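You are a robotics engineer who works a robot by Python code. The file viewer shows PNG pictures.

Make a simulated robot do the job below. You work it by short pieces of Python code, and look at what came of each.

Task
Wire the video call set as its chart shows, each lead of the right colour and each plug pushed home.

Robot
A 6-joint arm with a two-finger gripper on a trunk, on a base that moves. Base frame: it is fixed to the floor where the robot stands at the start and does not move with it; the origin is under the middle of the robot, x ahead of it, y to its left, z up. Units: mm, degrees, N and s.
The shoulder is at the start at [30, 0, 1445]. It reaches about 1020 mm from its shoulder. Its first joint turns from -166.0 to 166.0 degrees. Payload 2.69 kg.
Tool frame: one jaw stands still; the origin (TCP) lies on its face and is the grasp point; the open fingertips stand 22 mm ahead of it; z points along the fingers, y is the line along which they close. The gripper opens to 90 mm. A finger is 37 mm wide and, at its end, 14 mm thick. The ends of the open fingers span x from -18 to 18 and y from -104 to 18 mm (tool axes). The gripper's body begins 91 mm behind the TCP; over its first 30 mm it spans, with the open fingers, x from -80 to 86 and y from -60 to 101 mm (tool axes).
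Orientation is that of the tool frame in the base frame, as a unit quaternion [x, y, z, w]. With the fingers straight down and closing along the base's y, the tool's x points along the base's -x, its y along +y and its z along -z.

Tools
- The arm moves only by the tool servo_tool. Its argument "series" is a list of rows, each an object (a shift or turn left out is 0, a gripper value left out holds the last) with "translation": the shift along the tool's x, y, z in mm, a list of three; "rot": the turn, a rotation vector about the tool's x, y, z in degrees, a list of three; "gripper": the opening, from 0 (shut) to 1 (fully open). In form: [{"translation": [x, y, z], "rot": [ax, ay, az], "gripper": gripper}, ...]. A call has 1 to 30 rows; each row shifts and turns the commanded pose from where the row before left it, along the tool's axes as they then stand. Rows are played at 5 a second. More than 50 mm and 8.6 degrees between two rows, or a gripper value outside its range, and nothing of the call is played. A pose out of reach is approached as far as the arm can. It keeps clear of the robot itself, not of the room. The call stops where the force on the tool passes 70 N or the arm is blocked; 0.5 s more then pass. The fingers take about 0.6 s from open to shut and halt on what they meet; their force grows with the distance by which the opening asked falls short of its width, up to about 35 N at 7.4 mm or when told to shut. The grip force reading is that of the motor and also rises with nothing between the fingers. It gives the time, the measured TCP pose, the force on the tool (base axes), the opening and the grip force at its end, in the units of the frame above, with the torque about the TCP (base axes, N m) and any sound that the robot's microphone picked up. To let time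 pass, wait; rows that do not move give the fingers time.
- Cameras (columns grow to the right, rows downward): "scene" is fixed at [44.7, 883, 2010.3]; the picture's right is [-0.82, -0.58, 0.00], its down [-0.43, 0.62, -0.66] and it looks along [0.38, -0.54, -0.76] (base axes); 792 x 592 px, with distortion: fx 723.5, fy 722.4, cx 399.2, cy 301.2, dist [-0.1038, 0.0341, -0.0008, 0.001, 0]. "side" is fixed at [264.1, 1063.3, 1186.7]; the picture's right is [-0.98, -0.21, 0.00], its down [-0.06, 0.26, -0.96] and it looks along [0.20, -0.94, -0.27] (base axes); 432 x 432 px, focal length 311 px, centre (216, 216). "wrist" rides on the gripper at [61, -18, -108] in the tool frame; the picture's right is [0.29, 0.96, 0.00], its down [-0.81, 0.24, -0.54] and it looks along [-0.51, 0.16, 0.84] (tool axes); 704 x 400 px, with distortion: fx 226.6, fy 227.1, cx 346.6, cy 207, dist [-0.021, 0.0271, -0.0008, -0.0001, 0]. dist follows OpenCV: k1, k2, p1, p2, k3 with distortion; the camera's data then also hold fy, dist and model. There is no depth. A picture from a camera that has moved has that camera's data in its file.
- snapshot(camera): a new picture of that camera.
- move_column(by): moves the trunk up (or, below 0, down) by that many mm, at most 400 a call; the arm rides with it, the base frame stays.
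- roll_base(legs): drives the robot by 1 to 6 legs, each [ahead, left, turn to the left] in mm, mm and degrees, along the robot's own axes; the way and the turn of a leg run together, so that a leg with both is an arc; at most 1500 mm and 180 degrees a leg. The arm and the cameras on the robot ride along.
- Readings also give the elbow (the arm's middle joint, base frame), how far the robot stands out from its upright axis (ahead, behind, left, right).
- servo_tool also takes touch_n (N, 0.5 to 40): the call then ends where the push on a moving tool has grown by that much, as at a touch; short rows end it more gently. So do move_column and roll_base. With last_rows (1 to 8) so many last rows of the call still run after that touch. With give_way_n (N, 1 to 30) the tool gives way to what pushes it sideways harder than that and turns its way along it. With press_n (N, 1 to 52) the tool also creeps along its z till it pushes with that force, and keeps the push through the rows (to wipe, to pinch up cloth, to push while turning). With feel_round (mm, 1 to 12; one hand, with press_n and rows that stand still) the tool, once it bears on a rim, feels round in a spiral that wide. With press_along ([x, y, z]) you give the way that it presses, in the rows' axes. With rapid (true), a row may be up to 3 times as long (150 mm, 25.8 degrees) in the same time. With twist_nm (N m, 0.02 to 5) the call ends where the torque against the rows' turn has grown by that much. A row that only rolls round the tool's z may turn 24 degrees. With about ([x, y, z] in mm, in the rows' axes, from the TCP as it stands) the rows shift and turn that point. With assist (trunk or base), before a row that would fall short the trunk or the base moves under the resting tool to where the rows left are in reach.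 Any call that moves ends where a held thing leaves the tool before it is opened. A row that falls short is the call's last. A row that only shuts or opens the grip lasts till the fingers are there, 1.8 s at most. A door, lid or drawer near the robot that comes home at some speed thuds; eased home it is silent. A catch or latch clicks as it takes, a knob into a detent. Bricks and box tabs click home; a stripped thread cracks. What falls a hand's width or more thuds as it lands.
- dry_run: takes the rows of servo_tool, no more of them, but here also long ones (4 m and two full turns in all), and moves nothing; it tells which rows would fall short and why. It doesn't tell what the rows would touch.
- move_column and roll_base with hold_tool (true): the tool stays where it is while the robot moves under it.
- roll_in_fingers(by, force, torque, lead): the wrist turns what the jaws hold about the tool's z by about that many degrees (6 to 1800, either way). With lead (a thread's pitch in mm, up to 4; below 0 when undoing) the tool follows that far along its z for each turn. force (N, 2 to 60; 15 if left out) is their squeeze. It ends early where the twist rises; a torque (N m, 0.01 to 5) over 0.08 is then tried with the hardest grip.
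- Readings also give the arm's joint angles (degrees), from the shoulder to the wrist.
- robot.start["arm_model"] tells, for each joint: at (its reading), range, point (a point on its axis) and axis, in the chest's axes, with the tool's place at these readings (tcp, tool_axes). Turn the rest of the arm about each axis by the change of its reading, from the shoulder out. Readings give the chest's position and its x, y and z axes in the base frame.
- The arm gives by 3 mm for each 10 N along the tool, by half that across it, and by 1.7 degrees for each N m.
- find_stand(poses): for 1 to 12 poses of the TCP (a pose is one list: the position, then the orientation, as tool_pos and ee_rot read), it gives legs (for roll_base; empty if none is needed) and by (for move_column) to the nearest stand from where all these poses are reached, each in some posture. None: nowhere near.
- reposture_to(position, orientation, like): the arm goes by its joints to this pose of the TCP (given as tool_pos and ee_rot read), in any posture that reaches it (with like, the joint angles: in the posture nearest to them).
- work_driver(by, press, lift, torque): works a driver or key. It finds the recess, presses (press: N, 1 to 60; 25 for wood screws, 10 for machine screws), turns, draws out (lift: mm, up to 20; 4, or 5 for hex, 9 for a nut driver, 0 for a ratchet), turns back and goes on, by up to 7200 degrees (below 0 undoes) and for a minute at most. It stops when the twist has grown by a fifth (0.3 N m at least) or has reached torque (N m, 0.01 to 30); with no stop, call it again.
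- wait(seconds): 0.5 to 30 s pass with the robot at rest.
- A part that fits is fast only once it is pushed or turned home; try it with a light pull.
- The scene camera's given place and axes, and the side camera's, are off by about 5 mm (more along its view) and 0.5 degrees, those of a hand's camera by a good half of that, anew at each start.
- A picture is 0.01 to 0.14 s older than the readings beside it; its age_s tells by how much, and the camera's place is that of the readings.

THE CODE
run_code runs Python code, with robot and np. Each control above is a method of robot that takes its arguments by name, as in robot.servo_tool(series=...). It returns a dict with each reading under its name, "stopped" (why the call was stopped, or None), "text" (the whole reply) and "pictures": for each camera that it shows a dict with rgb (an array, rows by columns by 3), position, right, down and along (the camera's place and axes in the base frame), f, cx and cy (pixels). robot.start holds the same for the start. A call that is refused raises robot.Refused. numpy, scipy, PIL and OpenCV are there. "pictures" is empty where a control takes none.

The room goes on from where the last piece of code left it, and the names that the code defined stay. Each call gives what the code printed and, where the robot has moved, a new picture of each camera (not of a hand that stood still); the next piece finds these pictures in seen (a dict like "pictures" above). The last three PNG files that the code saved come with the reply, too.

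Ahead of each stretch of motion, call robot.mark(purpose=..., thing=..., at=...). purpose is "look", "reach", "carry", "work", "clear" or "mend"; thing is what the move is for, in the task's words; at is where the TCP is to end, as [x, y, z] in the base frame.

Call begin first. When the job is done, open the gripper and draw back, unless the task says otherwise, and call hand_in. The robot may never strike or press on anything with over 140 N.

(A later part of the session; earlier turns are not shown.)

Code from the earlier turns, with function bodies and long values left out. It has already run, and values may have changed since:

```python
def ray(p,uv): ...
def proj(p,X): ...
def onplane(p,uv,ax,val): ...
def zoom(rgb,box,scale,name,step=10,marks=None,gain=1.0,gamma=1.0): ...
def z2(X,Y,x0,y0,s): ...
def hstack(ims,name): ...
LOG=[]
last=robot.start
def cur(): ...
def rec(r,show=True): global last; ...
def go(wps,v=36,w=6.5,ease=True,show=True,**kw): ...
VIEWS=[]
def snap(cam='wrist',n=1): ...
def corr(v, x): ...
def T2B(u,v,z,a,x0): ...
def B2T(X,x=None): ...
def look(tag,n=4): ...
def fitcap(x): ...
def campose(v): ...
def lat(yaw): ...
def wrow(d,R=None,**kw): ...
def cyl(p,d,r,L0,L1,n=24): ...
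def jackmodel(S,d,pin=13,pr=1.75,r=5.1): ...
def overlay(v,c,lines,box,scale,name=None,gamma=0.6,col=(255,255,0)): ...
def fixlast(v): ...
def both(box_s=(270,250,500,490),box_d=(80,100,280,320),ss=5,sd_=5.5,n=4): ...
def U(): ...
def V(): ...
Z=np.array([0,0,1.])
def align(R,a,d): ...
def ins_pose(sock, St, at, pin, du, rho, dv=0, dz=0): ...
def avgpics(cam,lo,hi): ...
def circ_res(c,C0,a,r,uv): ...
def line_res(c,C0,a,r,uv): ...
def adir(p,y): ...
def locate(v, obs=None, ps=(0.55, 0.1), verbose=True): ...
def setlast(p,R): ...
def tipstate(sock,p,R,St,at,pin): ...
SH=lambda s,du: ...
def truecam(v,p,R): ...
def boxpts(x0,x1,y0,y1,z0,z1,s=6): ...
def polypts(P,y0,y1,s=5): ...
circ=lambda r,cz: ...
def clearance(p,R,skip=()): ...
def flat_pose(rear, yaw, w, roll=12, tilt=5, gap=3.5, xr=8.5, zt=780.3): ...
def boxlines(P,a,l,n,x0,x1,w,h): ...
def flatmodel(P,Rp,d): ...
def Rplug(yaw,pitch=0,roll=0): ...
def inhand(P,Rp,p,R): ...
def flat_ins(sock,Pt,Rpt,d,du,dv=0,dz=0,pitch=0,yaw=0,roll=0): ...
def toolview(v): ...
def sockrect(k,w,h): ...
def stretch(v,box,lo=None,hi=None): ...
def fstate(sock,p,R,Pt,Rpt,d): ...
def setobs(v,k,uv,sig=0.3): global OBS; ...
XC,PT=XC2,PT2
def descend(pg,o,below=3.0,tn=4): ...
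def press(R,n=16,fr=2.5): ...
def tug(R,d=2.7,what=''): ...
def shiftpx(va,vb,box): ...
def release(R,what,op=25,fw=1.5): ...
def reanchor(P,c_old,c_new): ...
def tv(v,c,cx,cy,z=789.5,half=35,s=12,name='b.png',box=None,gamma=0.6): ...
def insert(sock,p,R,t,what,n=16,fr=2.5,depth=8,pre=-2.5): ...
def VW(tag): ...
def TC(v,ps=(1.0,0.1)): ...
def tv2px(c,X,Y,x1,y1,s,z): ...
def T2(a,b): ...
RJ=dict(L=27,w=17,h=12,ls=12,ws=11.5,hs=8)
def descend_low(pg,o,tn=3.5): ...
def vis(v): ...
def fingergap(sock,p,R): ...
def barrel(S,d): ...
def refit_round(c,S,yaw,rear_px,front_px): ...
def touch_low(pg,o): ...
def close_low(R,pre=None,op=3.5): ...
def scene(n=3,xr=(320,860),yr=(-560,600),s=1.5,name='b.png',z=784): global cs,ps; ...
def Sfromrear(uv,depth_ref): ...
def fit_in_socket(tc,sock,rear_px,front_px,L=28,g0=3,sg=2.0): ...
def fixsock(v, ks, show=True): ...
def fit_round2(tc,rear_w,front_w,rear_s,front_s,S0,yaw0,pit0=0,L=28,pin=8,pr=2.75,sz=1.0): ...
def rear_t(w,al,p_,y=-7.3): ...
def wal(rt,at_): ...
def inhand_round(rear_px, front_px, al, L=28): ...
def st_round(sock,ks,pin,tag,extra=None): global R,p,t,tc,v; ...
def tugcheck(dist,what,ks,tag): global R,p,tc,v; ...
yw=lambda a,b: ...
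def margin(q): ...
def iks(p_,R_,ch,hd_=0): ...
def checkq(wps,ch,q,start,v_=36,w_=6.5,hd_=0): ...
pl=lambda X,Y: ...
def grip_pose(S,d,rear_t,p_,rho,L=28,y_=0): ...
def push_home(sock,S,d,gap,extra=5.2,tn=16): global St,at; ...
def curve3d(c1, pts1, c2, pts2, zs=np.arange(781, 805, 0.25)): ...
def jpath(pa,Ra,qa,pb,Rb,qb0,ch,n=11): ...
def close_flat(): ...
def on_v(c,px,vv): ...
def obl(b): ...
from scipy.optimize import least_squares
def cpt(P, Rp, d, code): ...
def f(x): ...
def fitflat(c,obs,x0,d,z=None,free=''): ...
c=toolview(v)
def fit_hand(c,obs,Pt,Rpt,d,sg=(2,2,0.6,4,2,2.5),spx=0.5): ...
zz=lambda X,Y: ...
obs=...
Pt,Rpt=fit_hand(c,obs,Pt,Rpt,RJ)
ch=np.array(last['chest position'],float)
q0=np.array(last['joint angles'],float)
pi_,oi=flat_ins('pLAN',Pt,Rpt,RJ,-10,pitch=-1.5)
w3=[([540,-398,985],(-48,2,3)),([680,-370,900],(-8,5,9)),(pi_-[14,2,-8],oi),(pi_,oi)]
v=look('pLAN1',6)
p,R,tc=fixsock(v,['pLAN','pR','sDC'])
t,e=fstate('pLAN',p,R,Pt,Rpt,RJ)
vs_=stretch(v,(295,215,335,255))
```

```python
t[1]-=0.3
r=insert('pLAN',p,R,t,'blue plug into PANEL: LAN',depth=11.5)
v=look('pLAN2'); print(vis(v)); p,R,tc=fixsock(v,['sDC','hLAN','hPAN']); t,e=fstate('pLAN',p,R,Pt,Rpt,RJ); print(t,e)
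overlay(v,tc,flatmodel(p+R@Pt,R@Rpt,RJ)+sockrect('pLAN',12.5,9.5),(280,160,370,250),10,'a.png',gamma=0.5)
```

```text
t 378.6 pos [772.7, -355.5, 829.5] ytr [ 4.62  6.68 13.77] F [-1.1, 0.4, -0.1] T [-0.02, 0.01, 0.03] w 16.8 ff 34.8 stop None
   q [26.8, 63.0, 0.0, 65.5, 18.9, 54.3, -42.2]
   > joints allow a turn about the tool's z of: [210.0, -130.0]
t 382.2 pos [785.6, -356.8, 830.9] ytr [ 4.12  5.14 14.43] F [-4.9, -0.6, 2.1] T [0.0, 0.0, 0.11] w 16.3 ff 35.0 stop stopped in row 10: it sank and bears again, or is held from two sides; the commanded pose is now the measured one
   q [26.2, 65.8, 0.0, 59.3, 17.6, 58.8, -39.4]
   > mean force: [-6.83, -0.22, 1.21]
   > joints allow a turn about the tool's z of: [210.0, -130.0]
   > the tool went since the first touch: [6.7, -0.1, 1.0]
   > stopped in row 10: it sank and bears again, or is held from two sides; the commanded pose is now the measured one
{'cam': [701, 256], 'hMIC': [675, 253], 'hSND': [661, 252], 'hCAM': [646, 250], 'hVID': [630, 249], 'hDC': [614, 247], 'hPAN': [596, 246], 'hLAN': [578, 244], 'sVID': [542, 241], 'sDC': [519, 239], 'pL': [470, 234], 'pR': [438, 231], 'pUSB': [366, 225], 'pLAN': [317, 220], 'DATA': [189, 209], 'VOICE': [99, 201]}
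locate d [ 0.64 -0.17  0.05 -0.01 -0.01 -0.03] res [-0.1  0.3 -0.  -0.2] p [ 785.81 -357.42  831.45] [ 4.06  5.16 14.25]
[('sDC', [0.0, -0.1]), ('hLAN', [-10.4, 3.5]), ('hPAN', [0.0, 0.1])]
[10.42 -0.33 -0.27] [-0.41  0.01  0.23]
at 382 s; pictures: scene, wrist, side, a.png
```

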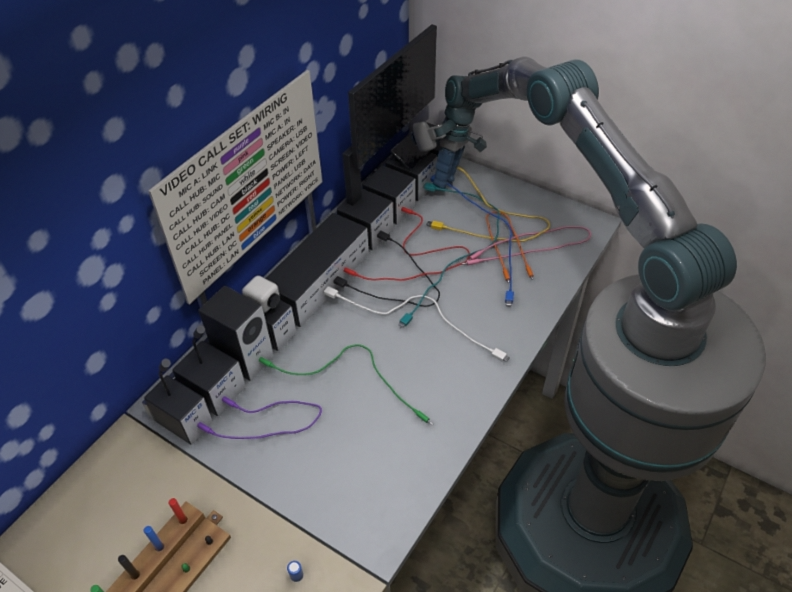

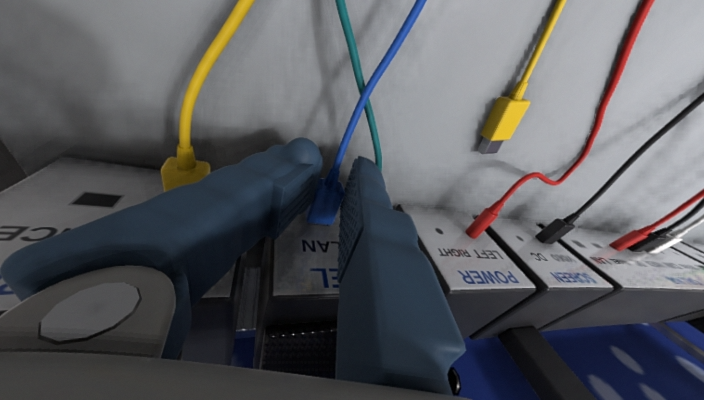

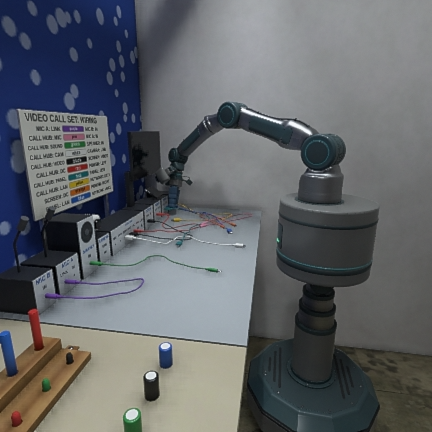

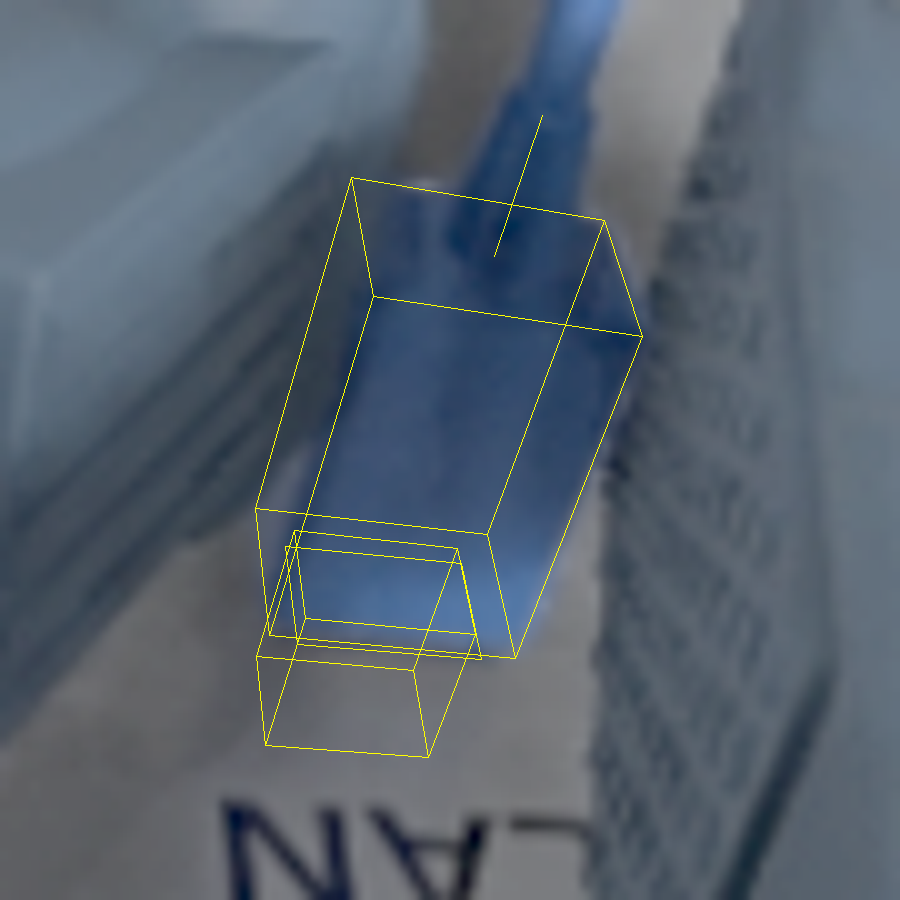

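```python
setlast(p,R)
r=rec(robot.servo_tool(series=[wrow(1.4*U(),R)]*3,touch_n=16))
v=look('pLAN3'); p,R,tc=fixsock(v,['sDC','hPAN']); t,e=fstate('pLAN',p,R,Pt,Rpt,RJ); print(t,e)
overlay(v,tc,flatmodel(p+R@Pt,R@Rpt,RJ)+sockrect('pLAN',12.5,9.5),(280,160,370,250),10,'a.png',gamma=0.5)
```

```text
t 383.1 pos [785.7, -356.8, 831.2] ytr [ 4.07  4.79 14.33] F [-14.8, -0.9, 2.0] T [-0.05, 0.11, 0.08] w 16.3 ff 34.7 stop None
   q [26.1, 66.3, 0.0, 58.3, 17.2, 59.6, -38.9]
   > joints allow a turn about the tool's z of: [210.0, -130.0]
locate d [ 0.36  0.03 -0.27 -0.03 -0.   -0.04] res [ 0.2  0.  -0.4  0. ] p [ 785.96 -357.1   831.56] [ 3.89  4.71 14.34]
[('sDC', [-0.3, 0.2]), ('hPAN', [0.0, 0.1])]
[10.45 -0.04 -0.5 ] [-0.47  0.45  0.31]
at 383 s; pictures: scene, wrist, side, a.png
```

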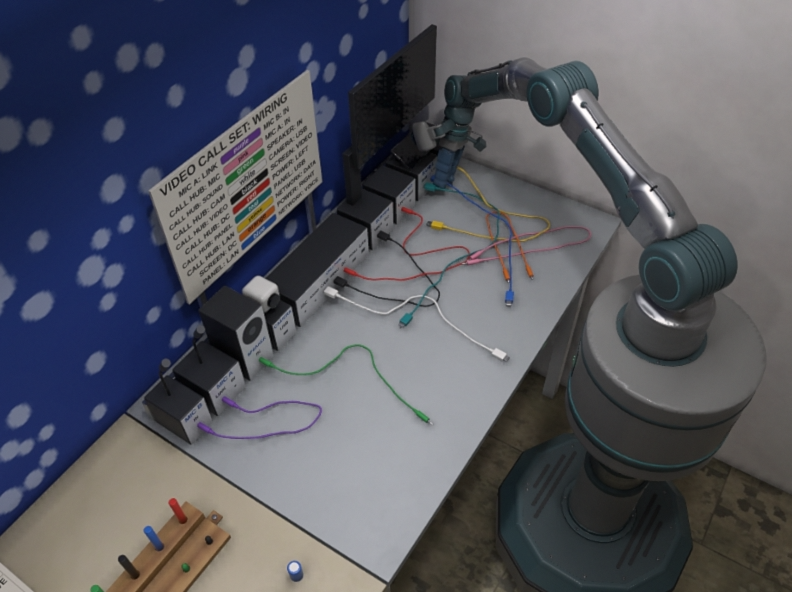

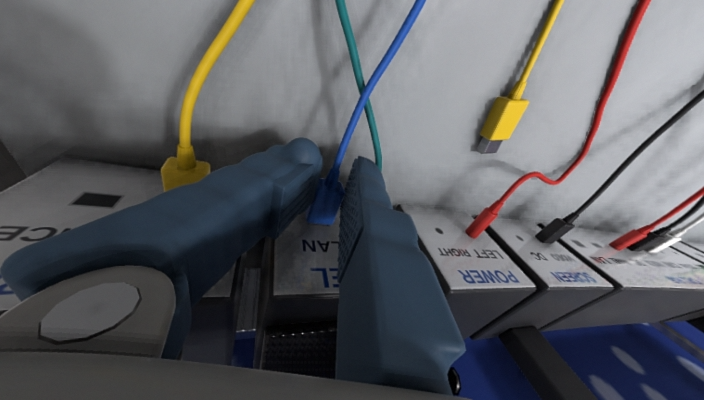

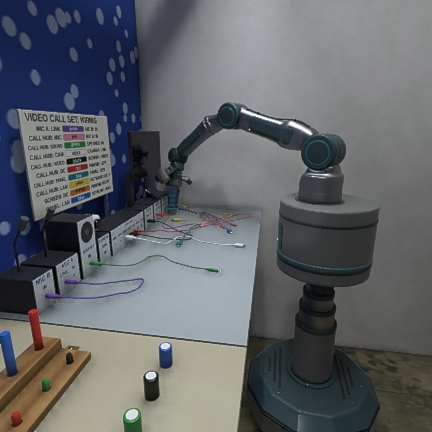

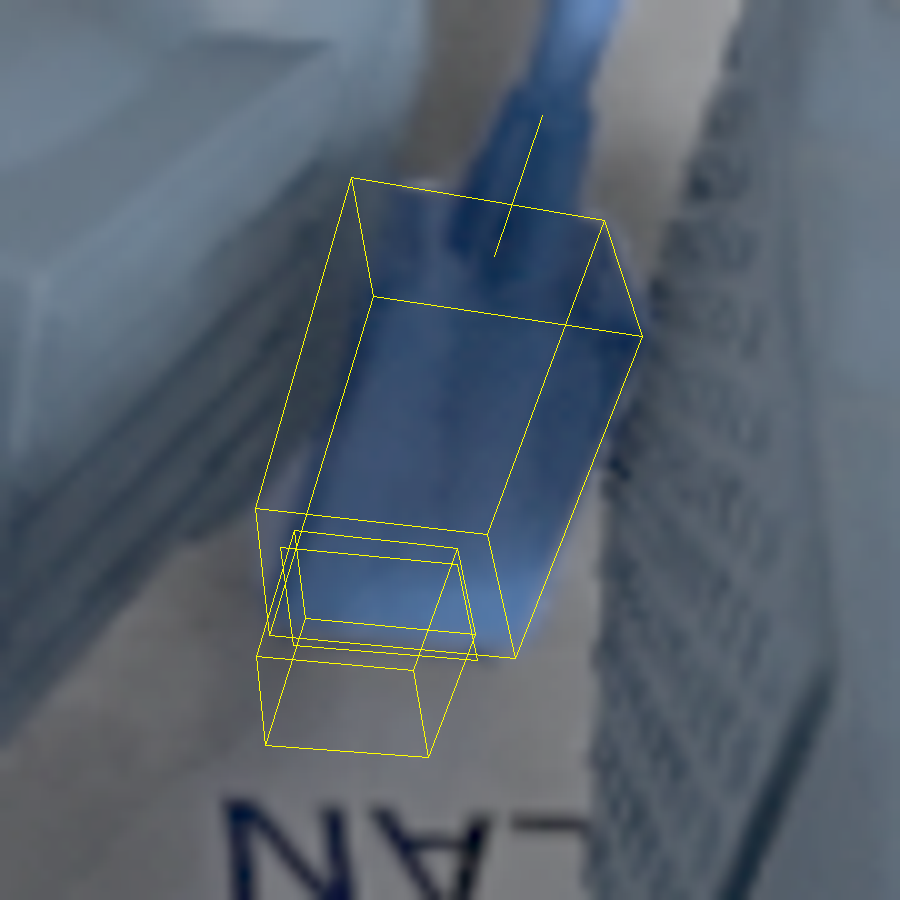

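```python
v=look('pLAN4',12); p,R,tc=fixsock(v,['sDC','hPAN'])
vy=[w for w in VIEWS if w['tag']=='DATA2'][0]; py_,Ry_,tcy=fixsock(vy,['pR','sDC'])
def facegrid(sock,h=12.3,w=16.5):
    return [[PT[sock]+du*U()+s*w/2*V()+h/2*Z for s in (-1,1)] for du in (0,-2)]
ims=[]
for vv,cc,sock,box in ((v,tc,'pLAN',(298,205,345,245)),(vy,tcy,'DATA',(300,195,347,235))):
    ims.append(overlay(stretch(vv,box),cc,facegrid(sock),box,19,gamma=0.8))
hstack(ims,'a.png')
rr,ps=snap('scene',12); ps['tag']='scene'; cs=corr(ps,XC); zoom(ps['rgb'],(415,150,475,205),18,'b.png',gamma=0.6)
print([x['text'].count('heard') for x in LOG[-4:]])
```

```text
locate d [ 0.35  0.07 -0.27 -0.04 -0.   -0.04] res [ 0.3  0.  -0.5  0.1] p [ 785.96 -357.06  831.56] [ 3.89  4.71 14.33]
[('sDC', [-0.4, 0.2]), ('hPAN', [0.0, 0.1])]
locate d [ 0.42  0.37 -0.16 -0.01 -0.01 -0.07] res [ 0.6 -0.5 -0.8  0.9] p [ 799.01 -427.36  832.25] [1.58 7.06 6.19]
[('pR', [-0.3, 0.2]), ('sDC', [0.0, -0.4])]
[0, 0, 0, 0]
at 383 s; pictures: a.png, b.png
```

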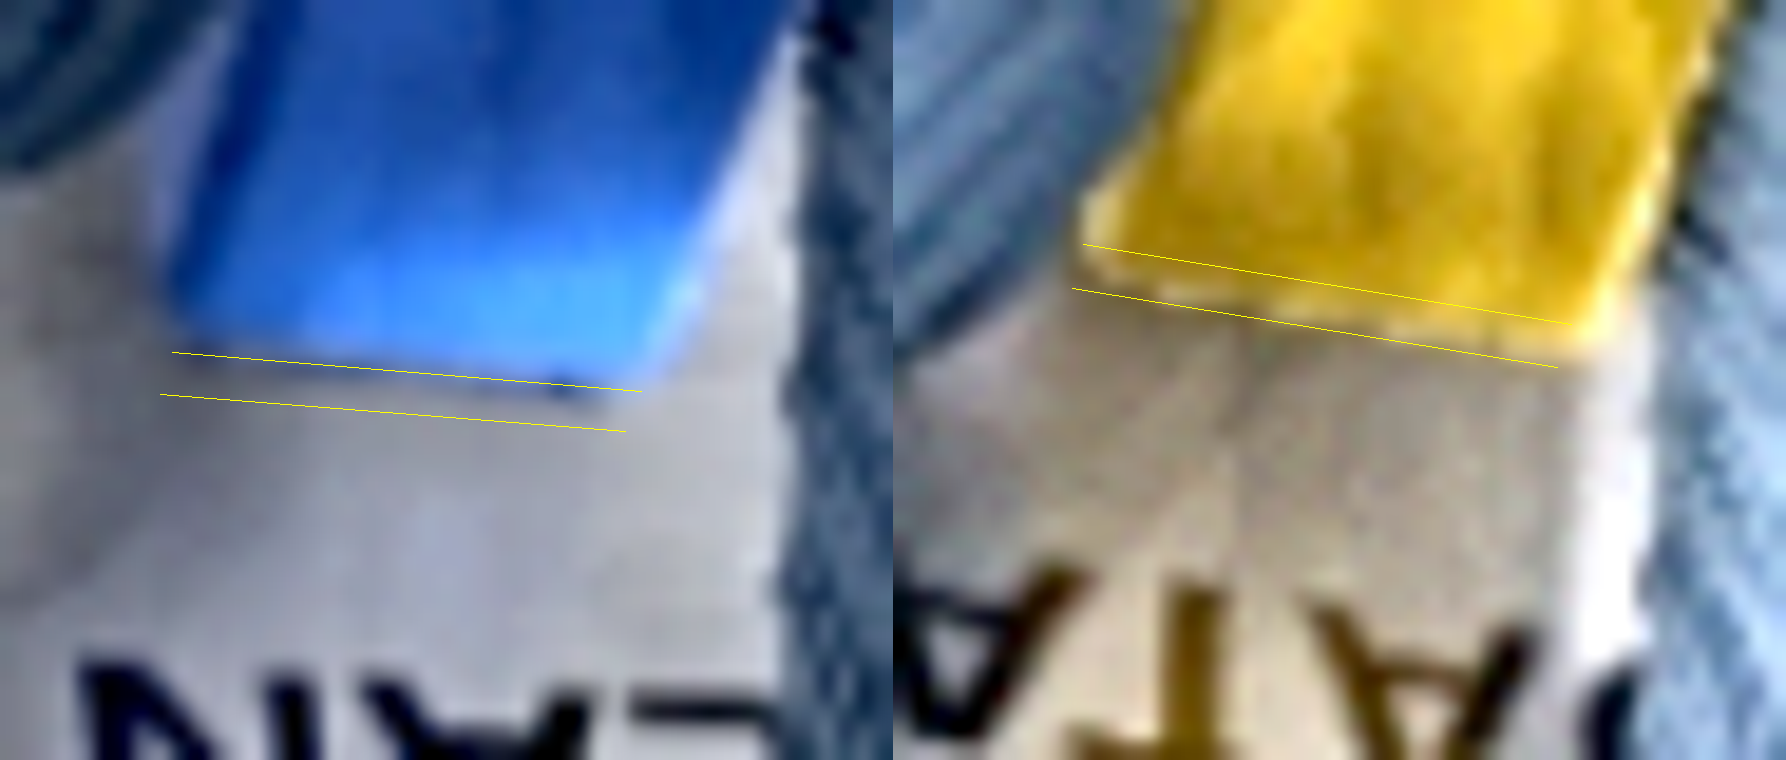

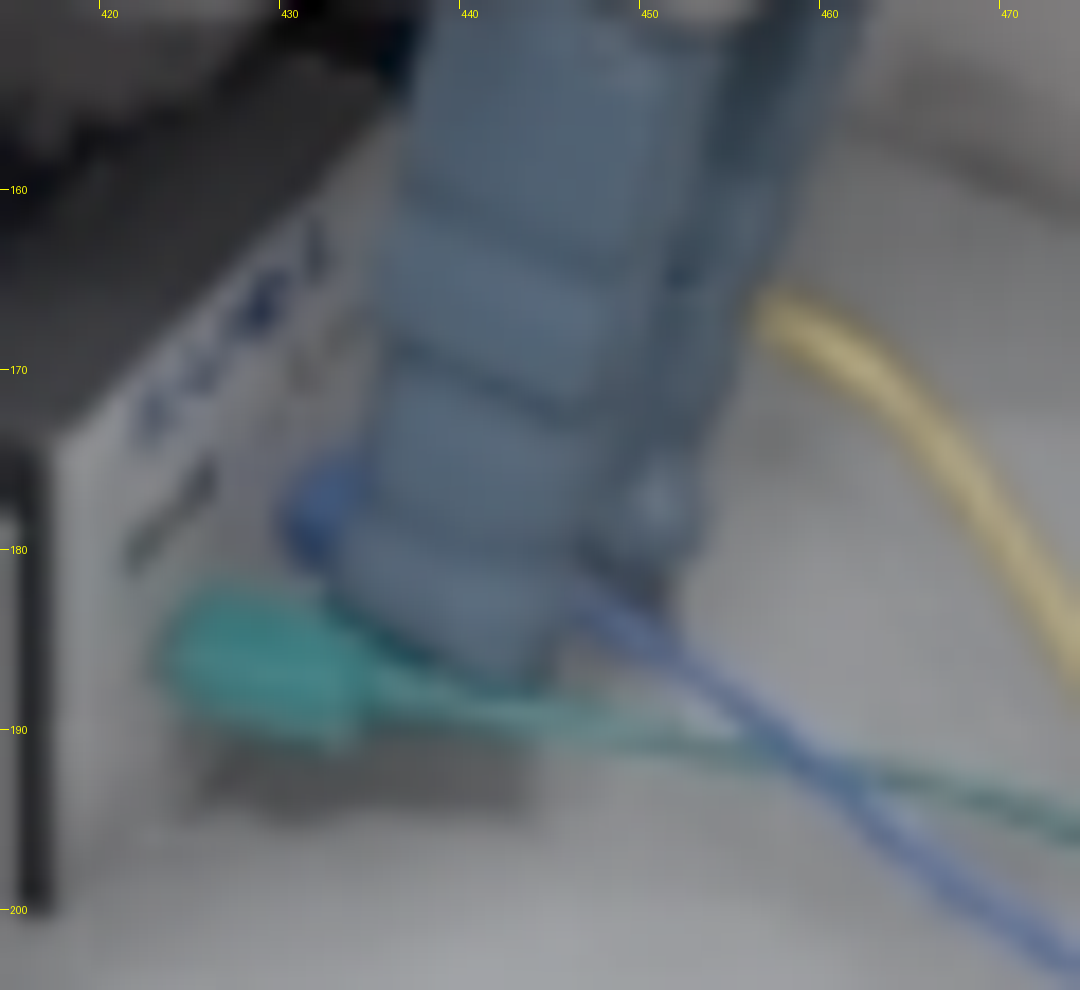

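```python
setlast(p,R)
r=rec(robot.servo_tool(series=[wrow(1.2*U(),R)]*3,touch_n=10))
v=look('pLAN5',6); p,R,tc=fixsock(v,['sDC','hPAN']); t,e=fstate('pLAN',p,R,Pt,Rpt,RJ); print(t,e)
box=(298,205,345,245); overlay(stretch(v,box),tc,facegrid('pLAN'),box,19,'a.png',gamma=0.8)
```

```text
t 384.1 pos [787.1, -356.0, 831.6] ytr [ 4.03  4.44 14.45] F [-20.4, -0.1, 3.5] T [-0.03, 0.13, 0.13] w 16.3 ff 35.0 stop None
   q [26.0, 66.7, 0.0, 57.4, 17.0, 60.3, -38.6]
   > joints allow a turn about the tool's z of: [210.0, -130.0]
   > heard: snap
locate d [ 0.92  0.03 -0.14 -0.04 -0.02 -0.07] res [ 0.3  0.2 -0.6  0. ] p [ 786.98 -357.06  831.5 ] [ 3.91  4.48 14.44]
[('sDC', [-0.2, -0.1]), ('hPAN', [-0.1, -0.1])]
[11.41  0.05 -0.75] [-0.39  0.67  0.4 ]
at 384 s; pictures: scene, wrist, side, a.png
```

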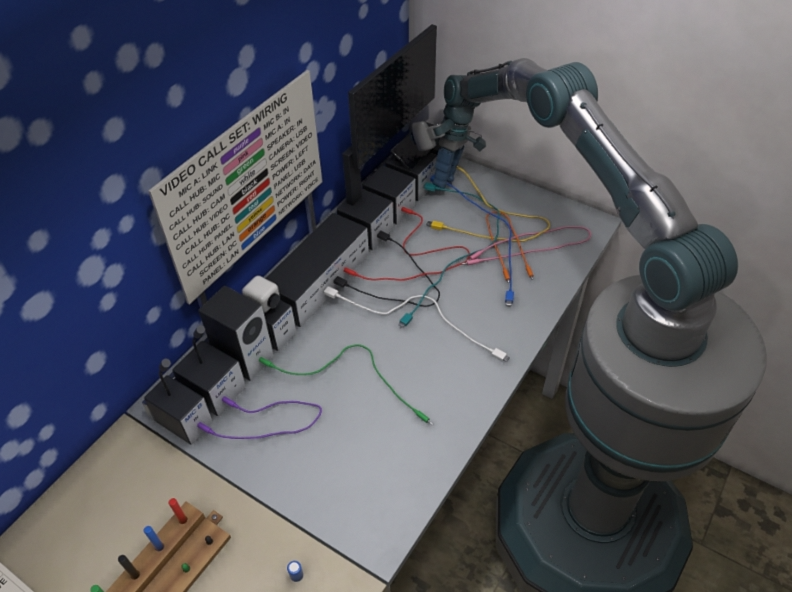

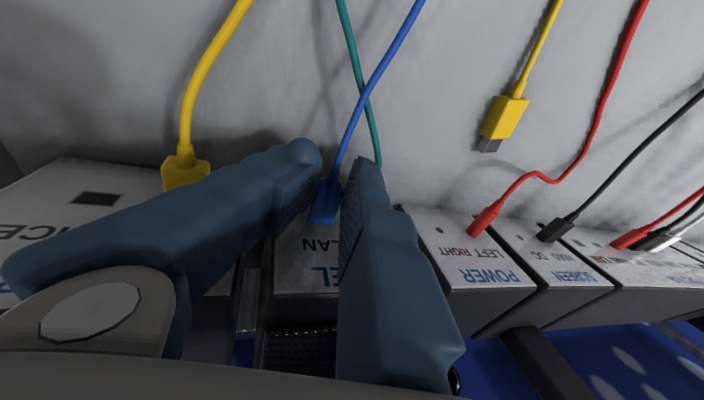

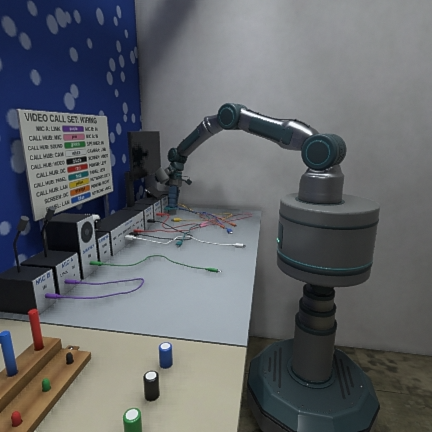

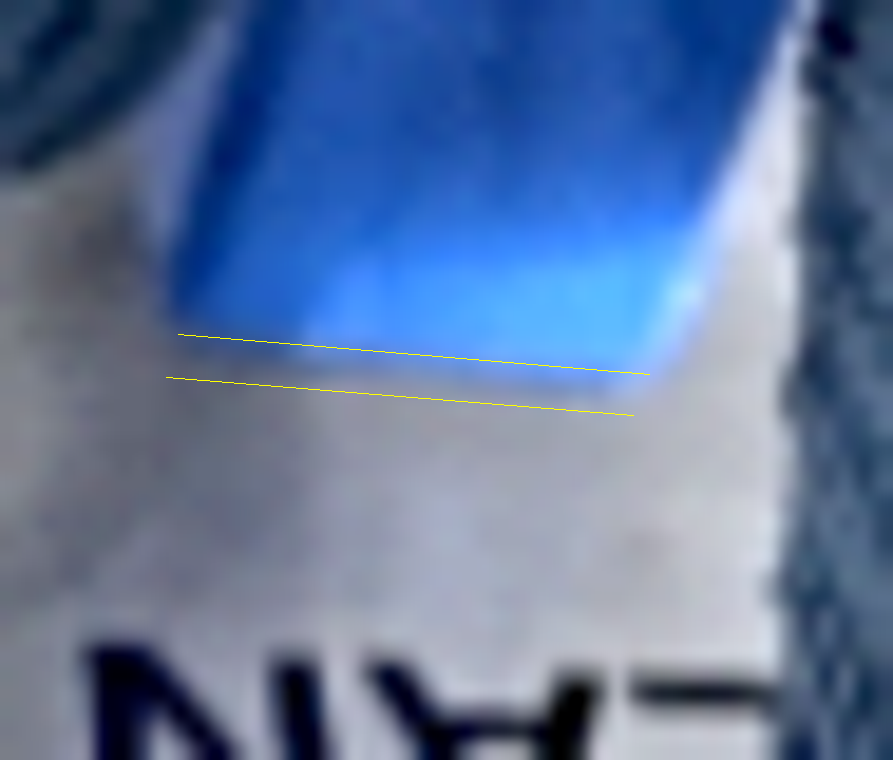

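```python
setlast(p,R); tugcheck(7.6,'blue plug in PANEL: LAN',['sDC','hPAN'],'pLAN6')
rr,ps=snap('scene',12); ps['tag']='scene'; cs=corr(ps,XC)
rr,pp=snap('side',12); pp['tag']='side'; cd=corr(pp,XC)
ims=[]
for d_,rl in ((RJ,0),(RJ,90)):
    z=780.3+(RJ['h'] if rl==0 else RJ['w'])/2
    P=onplane(cs,np.array([510.2,291.5]),2,z); Q_=onplane(cs,np.array([508.7,306.5]),2,z); yw_=np.degrees(np.arctan2(*(Q_-P)[1::-1])); print(P,yw_,np.linalg.norm(Q_-P))
    ims.append(overlay(ps,cs,flatmodel(P,Rplug(yw_,0,rl),RJ),(494,280,524,315),20,gamma=0.8))
ims.append(overlay(ps,cs,[],(494,280,524,315),20,gamma=0.8))
hstack(ims,'a.png')
```

```text
t 385.2 pos [787.0, -356.0, 831.2] ytr [ 4.1   5.02 14.32] F [0.1, -2.5, -1.9] T [0.0, 0.06, 0.13] w 16.7 ff 35.0 stop None
   q [26.2, 65.7, 0.0, 59.4, 17.6, 58.8, -39.5]
   > mean force: [-1.55, -2.44, -0.86]
   > joints allow a turn about the tool's z of: [210.0, -130.0]
hand moved by -0.1 force [-1.55, -2.44, -0.86]
[ 467.78 -155.95  786.45] 115.07760541969712 45.62365959608224
[ 467.05 -154.17  788.55] 115.07760541969702 45.54553968446703
at 385 s; pictures: scene, wrist, side, a.png
```

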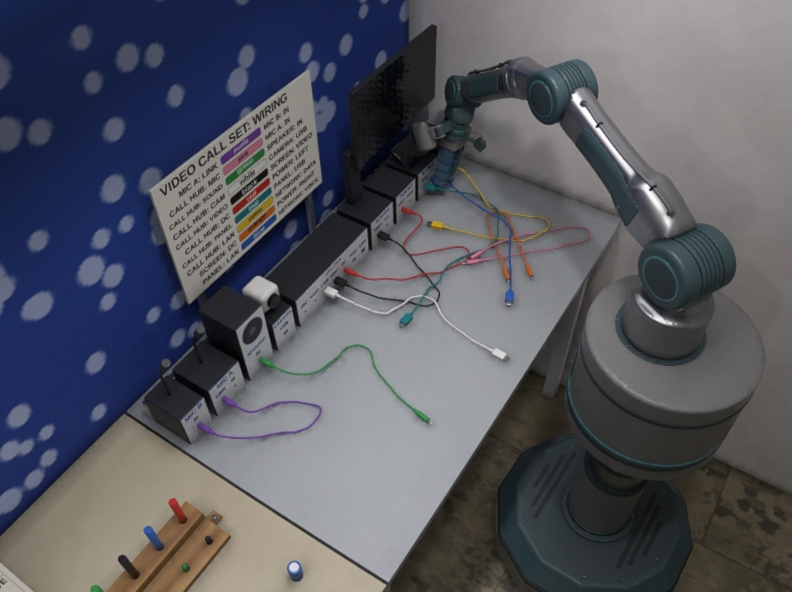

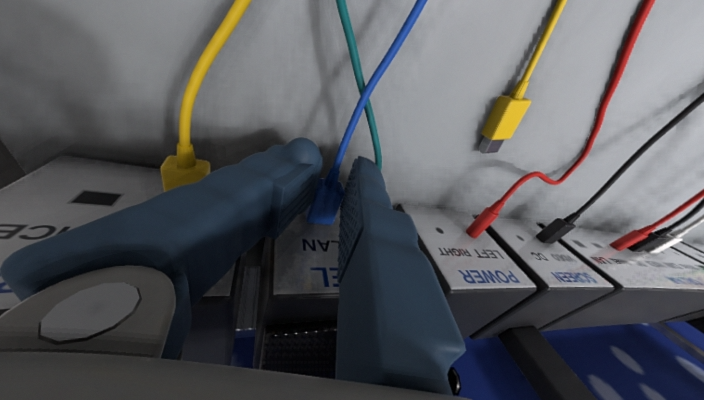

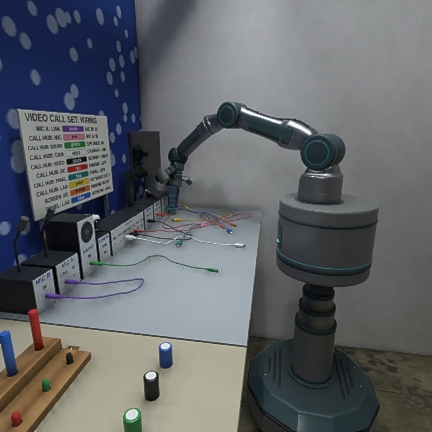

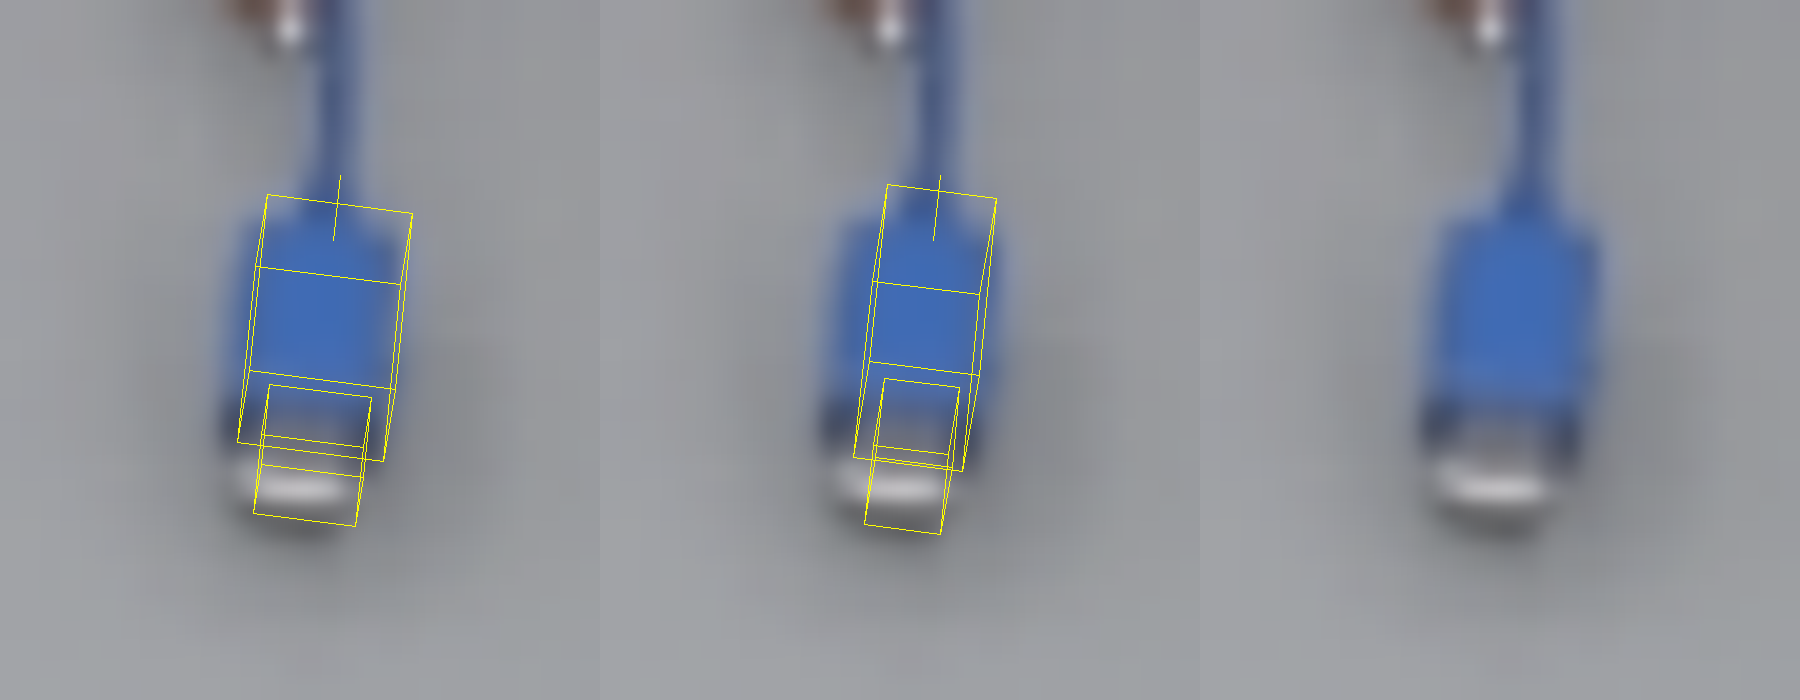

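```python
setlast(p,R); tugcheck(2.0,'blue plug in PANEL: LAN',['sDC','hPAN'],'pLAN7')
c=toolview(v)
for px in [(2,268),(12,252),(60,235),(130,207),(205,178),(255,155),(300,138)]:
    print(px,onplane(c,np.array(px,float),0,16).round(1),onplane(c,np.array(px,float),0,10).round(1))
vw=[w for w in VIEWS if w['tag']=='DATA2'][0]; pw,Rw,tcw=fixsock(vw,['pR','sDC'],False)
ve=[w for w in VIEWS if w['tag']=='teal2e'][0]; ce=corr(ve,XC)
f=lambda u,v_,z: T2B(u,v_,z,XC[18],XC[19])
L=[[f(u,v_,780.3) for u in np.linspace(-260,10,20)] for v_ in (-528,-538)]
a=overlay(vw,tcw,L,(150,0,260,170),6,gamma=0.6); b=overlay(ve,ce,L,(230,0,330,170),6,gamma=0.7)
hstack([a,b],'a.png')
```

```text
t 386.3 pos [786.0, -356.9, 830.9] ytr [ 4.14  5.37 14.3 ] F [3.0, -3.4, -0.4] T [-0.04, -0.01, 0.06] w 16.7 ff 35.3 stop None
   q [26.2, 65.3, 0.0, 60.1, 17.8, 58.1, -39.6]
   > mean force: [2.96, -3.62, -0.43]
   > joints allow a turn about the tool's z of: [210.0, -130.0]
hand moved by -0.7 force [2.96, -3.62, -0.43]
(2, 268) [ 16.  -62.3 -80. ] [ 10.  -68.3 -76.2]
(12, 252) [ 16.  -64.2 -77. ] [ 10.  -70.6 -72.8]
(60, 235) [ 16.  -62.8 -72.3] [ 10.  -69.  -67.4]
(130, 207) [ 16. -60. -61.] [ 10.  -65.8 -54.6]
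(205, 178) [ 16.  -53.4 -40.5] [ 10.  -58.3 -31.2]
(255, 155) [ 16.  -46.7 -13.3] [ 10.  -50.6  -0.2]
(300, 138) [ 16.  -34.1  26. ] [ 10.  -36.3  44.6]
at 386 s; pictures: scene, wrist, side, a.png
```

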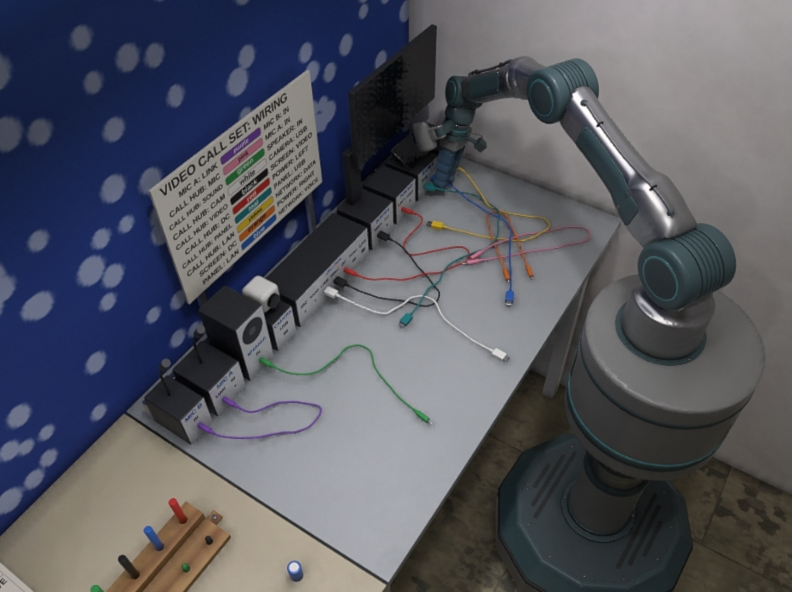

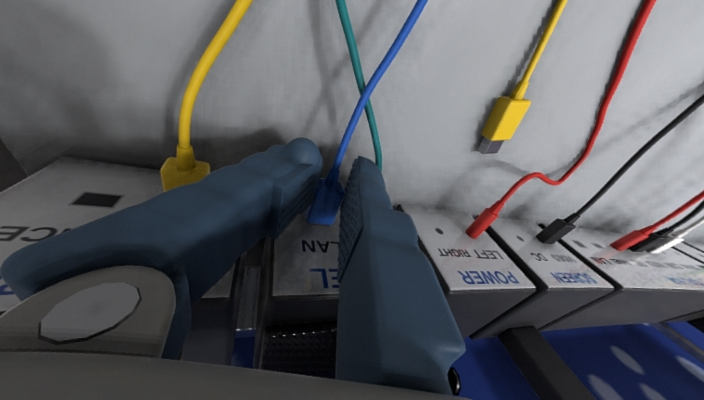

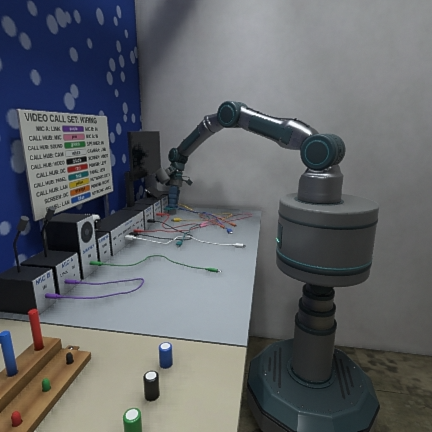

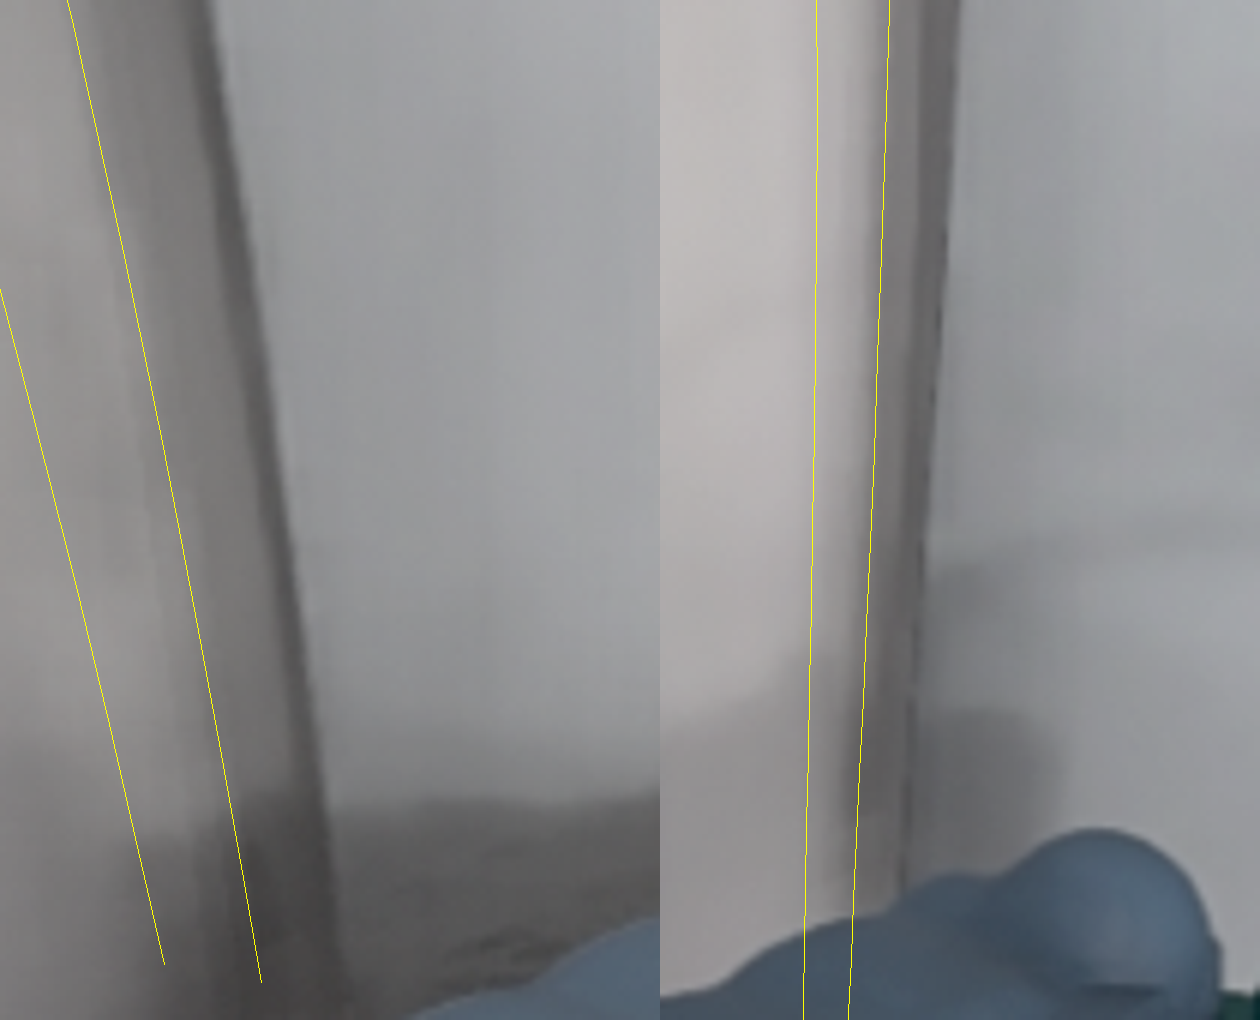

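```python
zoom(ve['rgb'],(170,250,300,400),6,'a.png',gamma=0.6)
def edgex(rgb,y,x0,x1):
    a=rgb[y-2:y+3,x0:x1].astype(float).mean(0); g=a[:,2]-a[:,0]; return x0+np.arange(x1-x0),g
for y in (5,15,25,45):
    x,g=edgex(ps['rgb'],y,403,417); print(y,g.round())
for y in (10,40,70,100):
    x,g=edgex(pp['rgb'],y,128,144); print(y,g.round())
for y in (290,310,330,350):
    x,g=edgex(ve['rgb'],y,200,260); k=np.argmax(np.diff(g)); print(y,x[k]+0.5, g[k-3:k+5].round())
```

```text
5 [27. 23. 22. 19. 17. 11.  5.  1. -1.  0.  0.  1.  2.  2.]
15 [23. 22. 21. 20. 18. 13.  6.  2.  0.  0.  1.  2.  2.  2.]
25 [44. 43. 41. 38. 32. 21.  9.  2.  0.  1.  1.  2.  2.  2.]
45 [36. 29. 23. 17. 12.  8.  6.  4.  3.  3.  2.  1.  1.  0.]
10 [63. 63. 62. 61. 59. 53. 39. 21. 10.  7.  8.  8.  8.  9.  9. 10.]
40 [48. 48. 49. 48. 47. 46. 44. 38. 27. 15.  8.  7.  8.  9. 10. 10.]
70 [43. 43. 43. 43. 42. 41. 40. 38. 35. 29. 20. 12.  8.  8.  8.  8.]
100 [49. 49. 48. 48. 48. 47. 47. 47. 46. 45. 41. 32. 19.  9.  6.  6.]
290 239.5 [ 5.  4.  6.  8. 10. 12. 13. 14.]
310 230.5 [ 5.  5.  5.  8. 12. 15. 18. 21.]
330 223.5 [ 7.  9. 12. 15. 18. 21. 23. 25.]
350 212.5 [ 6.  6.  7. 10. 14. 17. 20. 22.]
at 386 s; pictures: a.png
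```

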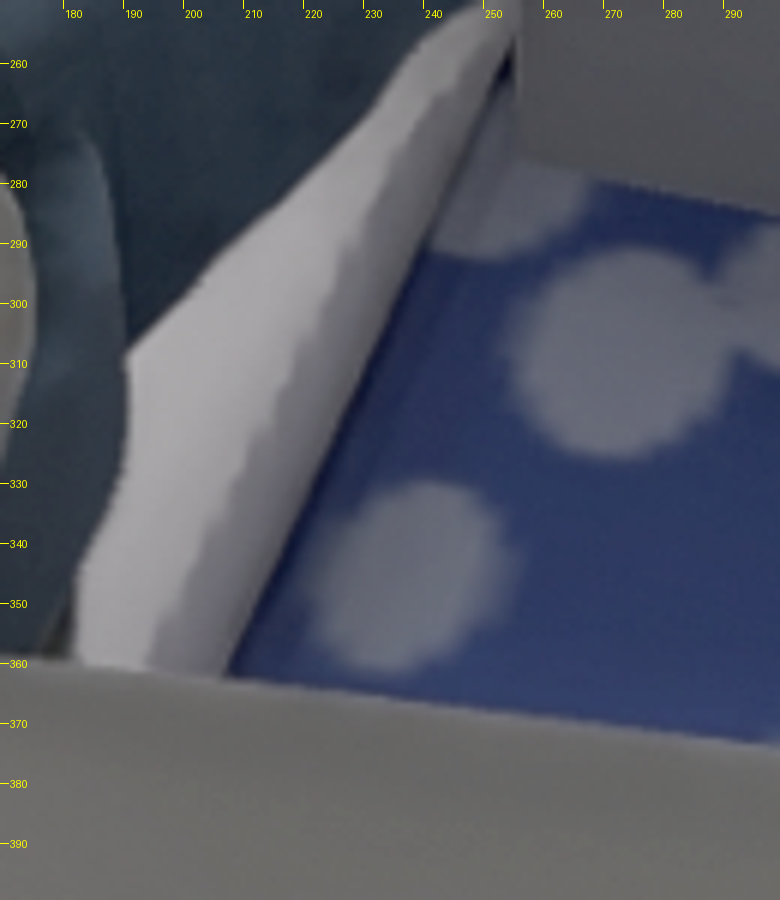

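```python
obs=[(cs,(408.0,5)),(cs,(408.2,25)),(cd,(134.3,10)),(cd,(136,40)),(cd,(137.6,70)),(cd,(139.4,100)),(ce,(239.8,290)),(ce,(230.5,310)),(ce,(221.3,330)),(ce,(212,350))]
A=[];b=[]
for c_,px in obs:
    d=ray(c_,np.array(px,float))[:2]; d/=np.linalg.norm(d); n=np.array([-d[1],d[0]]); wgt=1/np.linalg.norm(np.array([990,-530])-c_['position'][:2])*300
    A.append(n*wgt); b.append(n@c_['position'][:2]*wgt)
X=np.linalg.lstsq(np.array(A),np.array(b),rcond=None)[0]; print(X,B2T(np.r_[X,0]),(np.array(A)@X-b).round(2))
print(B2T(PT['VOICE']))
```

```text
[1003.66 -523.13] [ 177.09 -531.19    0.  ] [-0.19 -0.06  0.12  0.09 -0.02  0.03 -0.28  0.01  0.1   0.19]
[  -0.   -473.24  814.57]
at 386 s; pictures: none, as the robot has not moved
```

```python
ch=np.array(last['chest position'],float); q0=np.array(last['joint angles'],float)
rear=np.array([468,-152.5,786.45]); yaw=114
pg,Rl=flat_pose(rear,yaw,16.5,roll=0.5,tilt=4,gap=2.8,xr=6.5); o=(yaw,4,0.5); print(pg)
w=[(p+[-14,1,30],(5,6,13)),([700,-320,885],(25,6,9)),([560,-215,870],(80,5,3)),(pg+[6,-4,34],(110,4,0.5)),(pg+[0,0,18],o)]
q=checkq(w+[(pg,o)],ch,q0,(p,R),v_=42,w_=8)
```

```text
[ 456.09 -152.41  803.43]
0 [ 780. -357.  849.    4.    6.   14.] [ 26.  63.   0.  64.  18.  57. -40.] 0.0 (np.float64(21.9), 'finger', 'boxes')
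1 [ 753. -350.  873.    9.    6.   12.] [ 26.  56.   0.  72.  16.  54. -44.] 0.0 (np.float64(48.5), 'finger', 'boxes')
2 [ 728. -337.  881.   16.    6.   10.] [ 26.  52.   0.  79.  15.  52. -51.] 0.0 (np.float64(67.4), 'finger', 'boxes')
3 [ 706. -324.  885.   23.    6.    9.] [ 25.  49.   0.  85.  14.  49. -57.] 0.0 (np.float64(82.3), 'finger', 'boxes')
4 [ 684. -310.  885.   30.    6.    8.] [ 24.  47.   0.  91.  13.  47. -64.] 0.0 (np.float64(95.5), 'finger', 'boxes')
5 [ 665. -296.  884.   38.    6.    7.] [ 23.  44.   0.  96.  13.  44. -70.] 0.0 (np.float64(107.4), 'finger', 'boxes')
6 [ 647. -283.  883.   45.    6.    6.] [ 22.  42.   0. 100.  12.  42. -76.] 0.0 (np.float64(118.6), 'finger', 'boxes')
7 [ 630. -269.  881.   52.    6.    6.] [ 21.  41.   0. 104.  11.  40. -82.] 0.0 (np.float64(122.4), 'finger', 'table')
8 [ 613. -255.  878.   59.    6.    5.] [ 20.  39.   0. 108.  10.  37. -88.] 0.0 (np.float64(120.9), 'finger', 'table')
9 [ 595. -241.  876.   67.    5.    4.] [ 19.  37.   0. 112.  10.  35. -94.] 0.0 (np.float64(119.1), 'finger', 'table')
10 [ 577. -227.  873.   74.    5.    4.] [  18.   36.    0.  116.   10.   32. -100.] 0.0 (np.float64(116.9), 'finger', 'table')
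11 [ 557. -213.  869.   81.    5.    3.] [  17.   34.    0.  121.    9.   29. -106.] 0.0 (np.float64(114.5), 'finger', 'table')
12 [ 532. -197.  865.   88.    5.    2.] [  15.   33.    0.  126.   10.   25. -113.] 0.0 (np.float64(111.1), 'finger', 'table')
13 [ 505. -182.  859.   96.    4.    1.] [  14.   32.    0.  131.   11.   20. -120.] 0.0 (np.float64(105.8), 'finger', 'table')
14 [ 480. -167.  850.  103.    4.    1.] [  12.   31.    0.  136.   13.   16. -128.] 0.0 (np.float64(97.4), 'finger', 'table')
15 [ 462. -156.  837.  110.    4.    0.] [  11.   32.    0.  139.   16.   12. -137.] 0.0 (np.float64(85.0), 'finger', 'table')
16 [ 456. -152.  815.  114.    4.    0.] [  11.   36.    0.  139.   21.    8. -146.] 0.0 (np.float64(63.0), 'finger', 'table')
17 [ 456. -152.  803.  114.    4.    0.] [  11.   38.    0.  139.   26.    7. -151.] 0.0 (np.float64(51.5), 'finger', 'table')
at 386 s; pictures: none, as the robot has not moved
```

```python
setlast(p,R)
r=release(R,'blue plug in PANEL: LAN',op=25,fw=0.8)
p,R=campose(look('pLAN8',1)); setlast(p,R)
robot.mark(purpose='reach',thing='blue lead, second plug',at=pg.tolist())
w=[(p+[-14,1,30],(5,6,13)),([700,-320,885],(25,6,9)),([560,-215,870],(80,5,3)),(pg+[6,-4,34],(110,4,0.5)),(pg+[0,0,19],o)]
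r=go(w,v=42,w=8)
v=look('b2a',6); c=corr(v,XC)
overlay(v,c,flatmodel(rear,Rplug(yaw),RJ),(270,110,390,230),9,'a.png'); print(campose(v)[0],cur()[0])
scene(3,xr=(380,860),yr=(-540,260),s=2)
```

```text
t 387.4 pos [784.9, -355.7, 831.9] ytr [ 4.25  5.27 14.3 ] F [-1.1, -0.6, 1.4] T [0.01, -0.01, -0.01] w 24.9 ff 0.0 stop None
   q [26.2, 65.3, 0.0, 60.1, 17.7, 58.3, -39.7]
   > joints allow a turn about the tool's z of: [210.0, -130.0]
t 391.3 pos [458.9, -151.4, 821.3] ytr [113.94   3.85   0.59] F [-0.7, 0.9, -0.8] T [0.02, -0.03, 0.02] w 24.9 ff 0.1 stop None
   q [10.8, 34.7, 0.0, 138.7, 17.7, 9.6, -142.4]
   > joints allow a turn about the tool's z of: [310.0, -30.0]
   rows 17 err [ 2.81  1.01 -1.13] [-0.06 -0.15  0.09]
[ 456.92 -150.82  821.93] [ 458.9 -151.4  821.3]
at 391 s; pictures: scene, wrist, side, a.png, b.png
```

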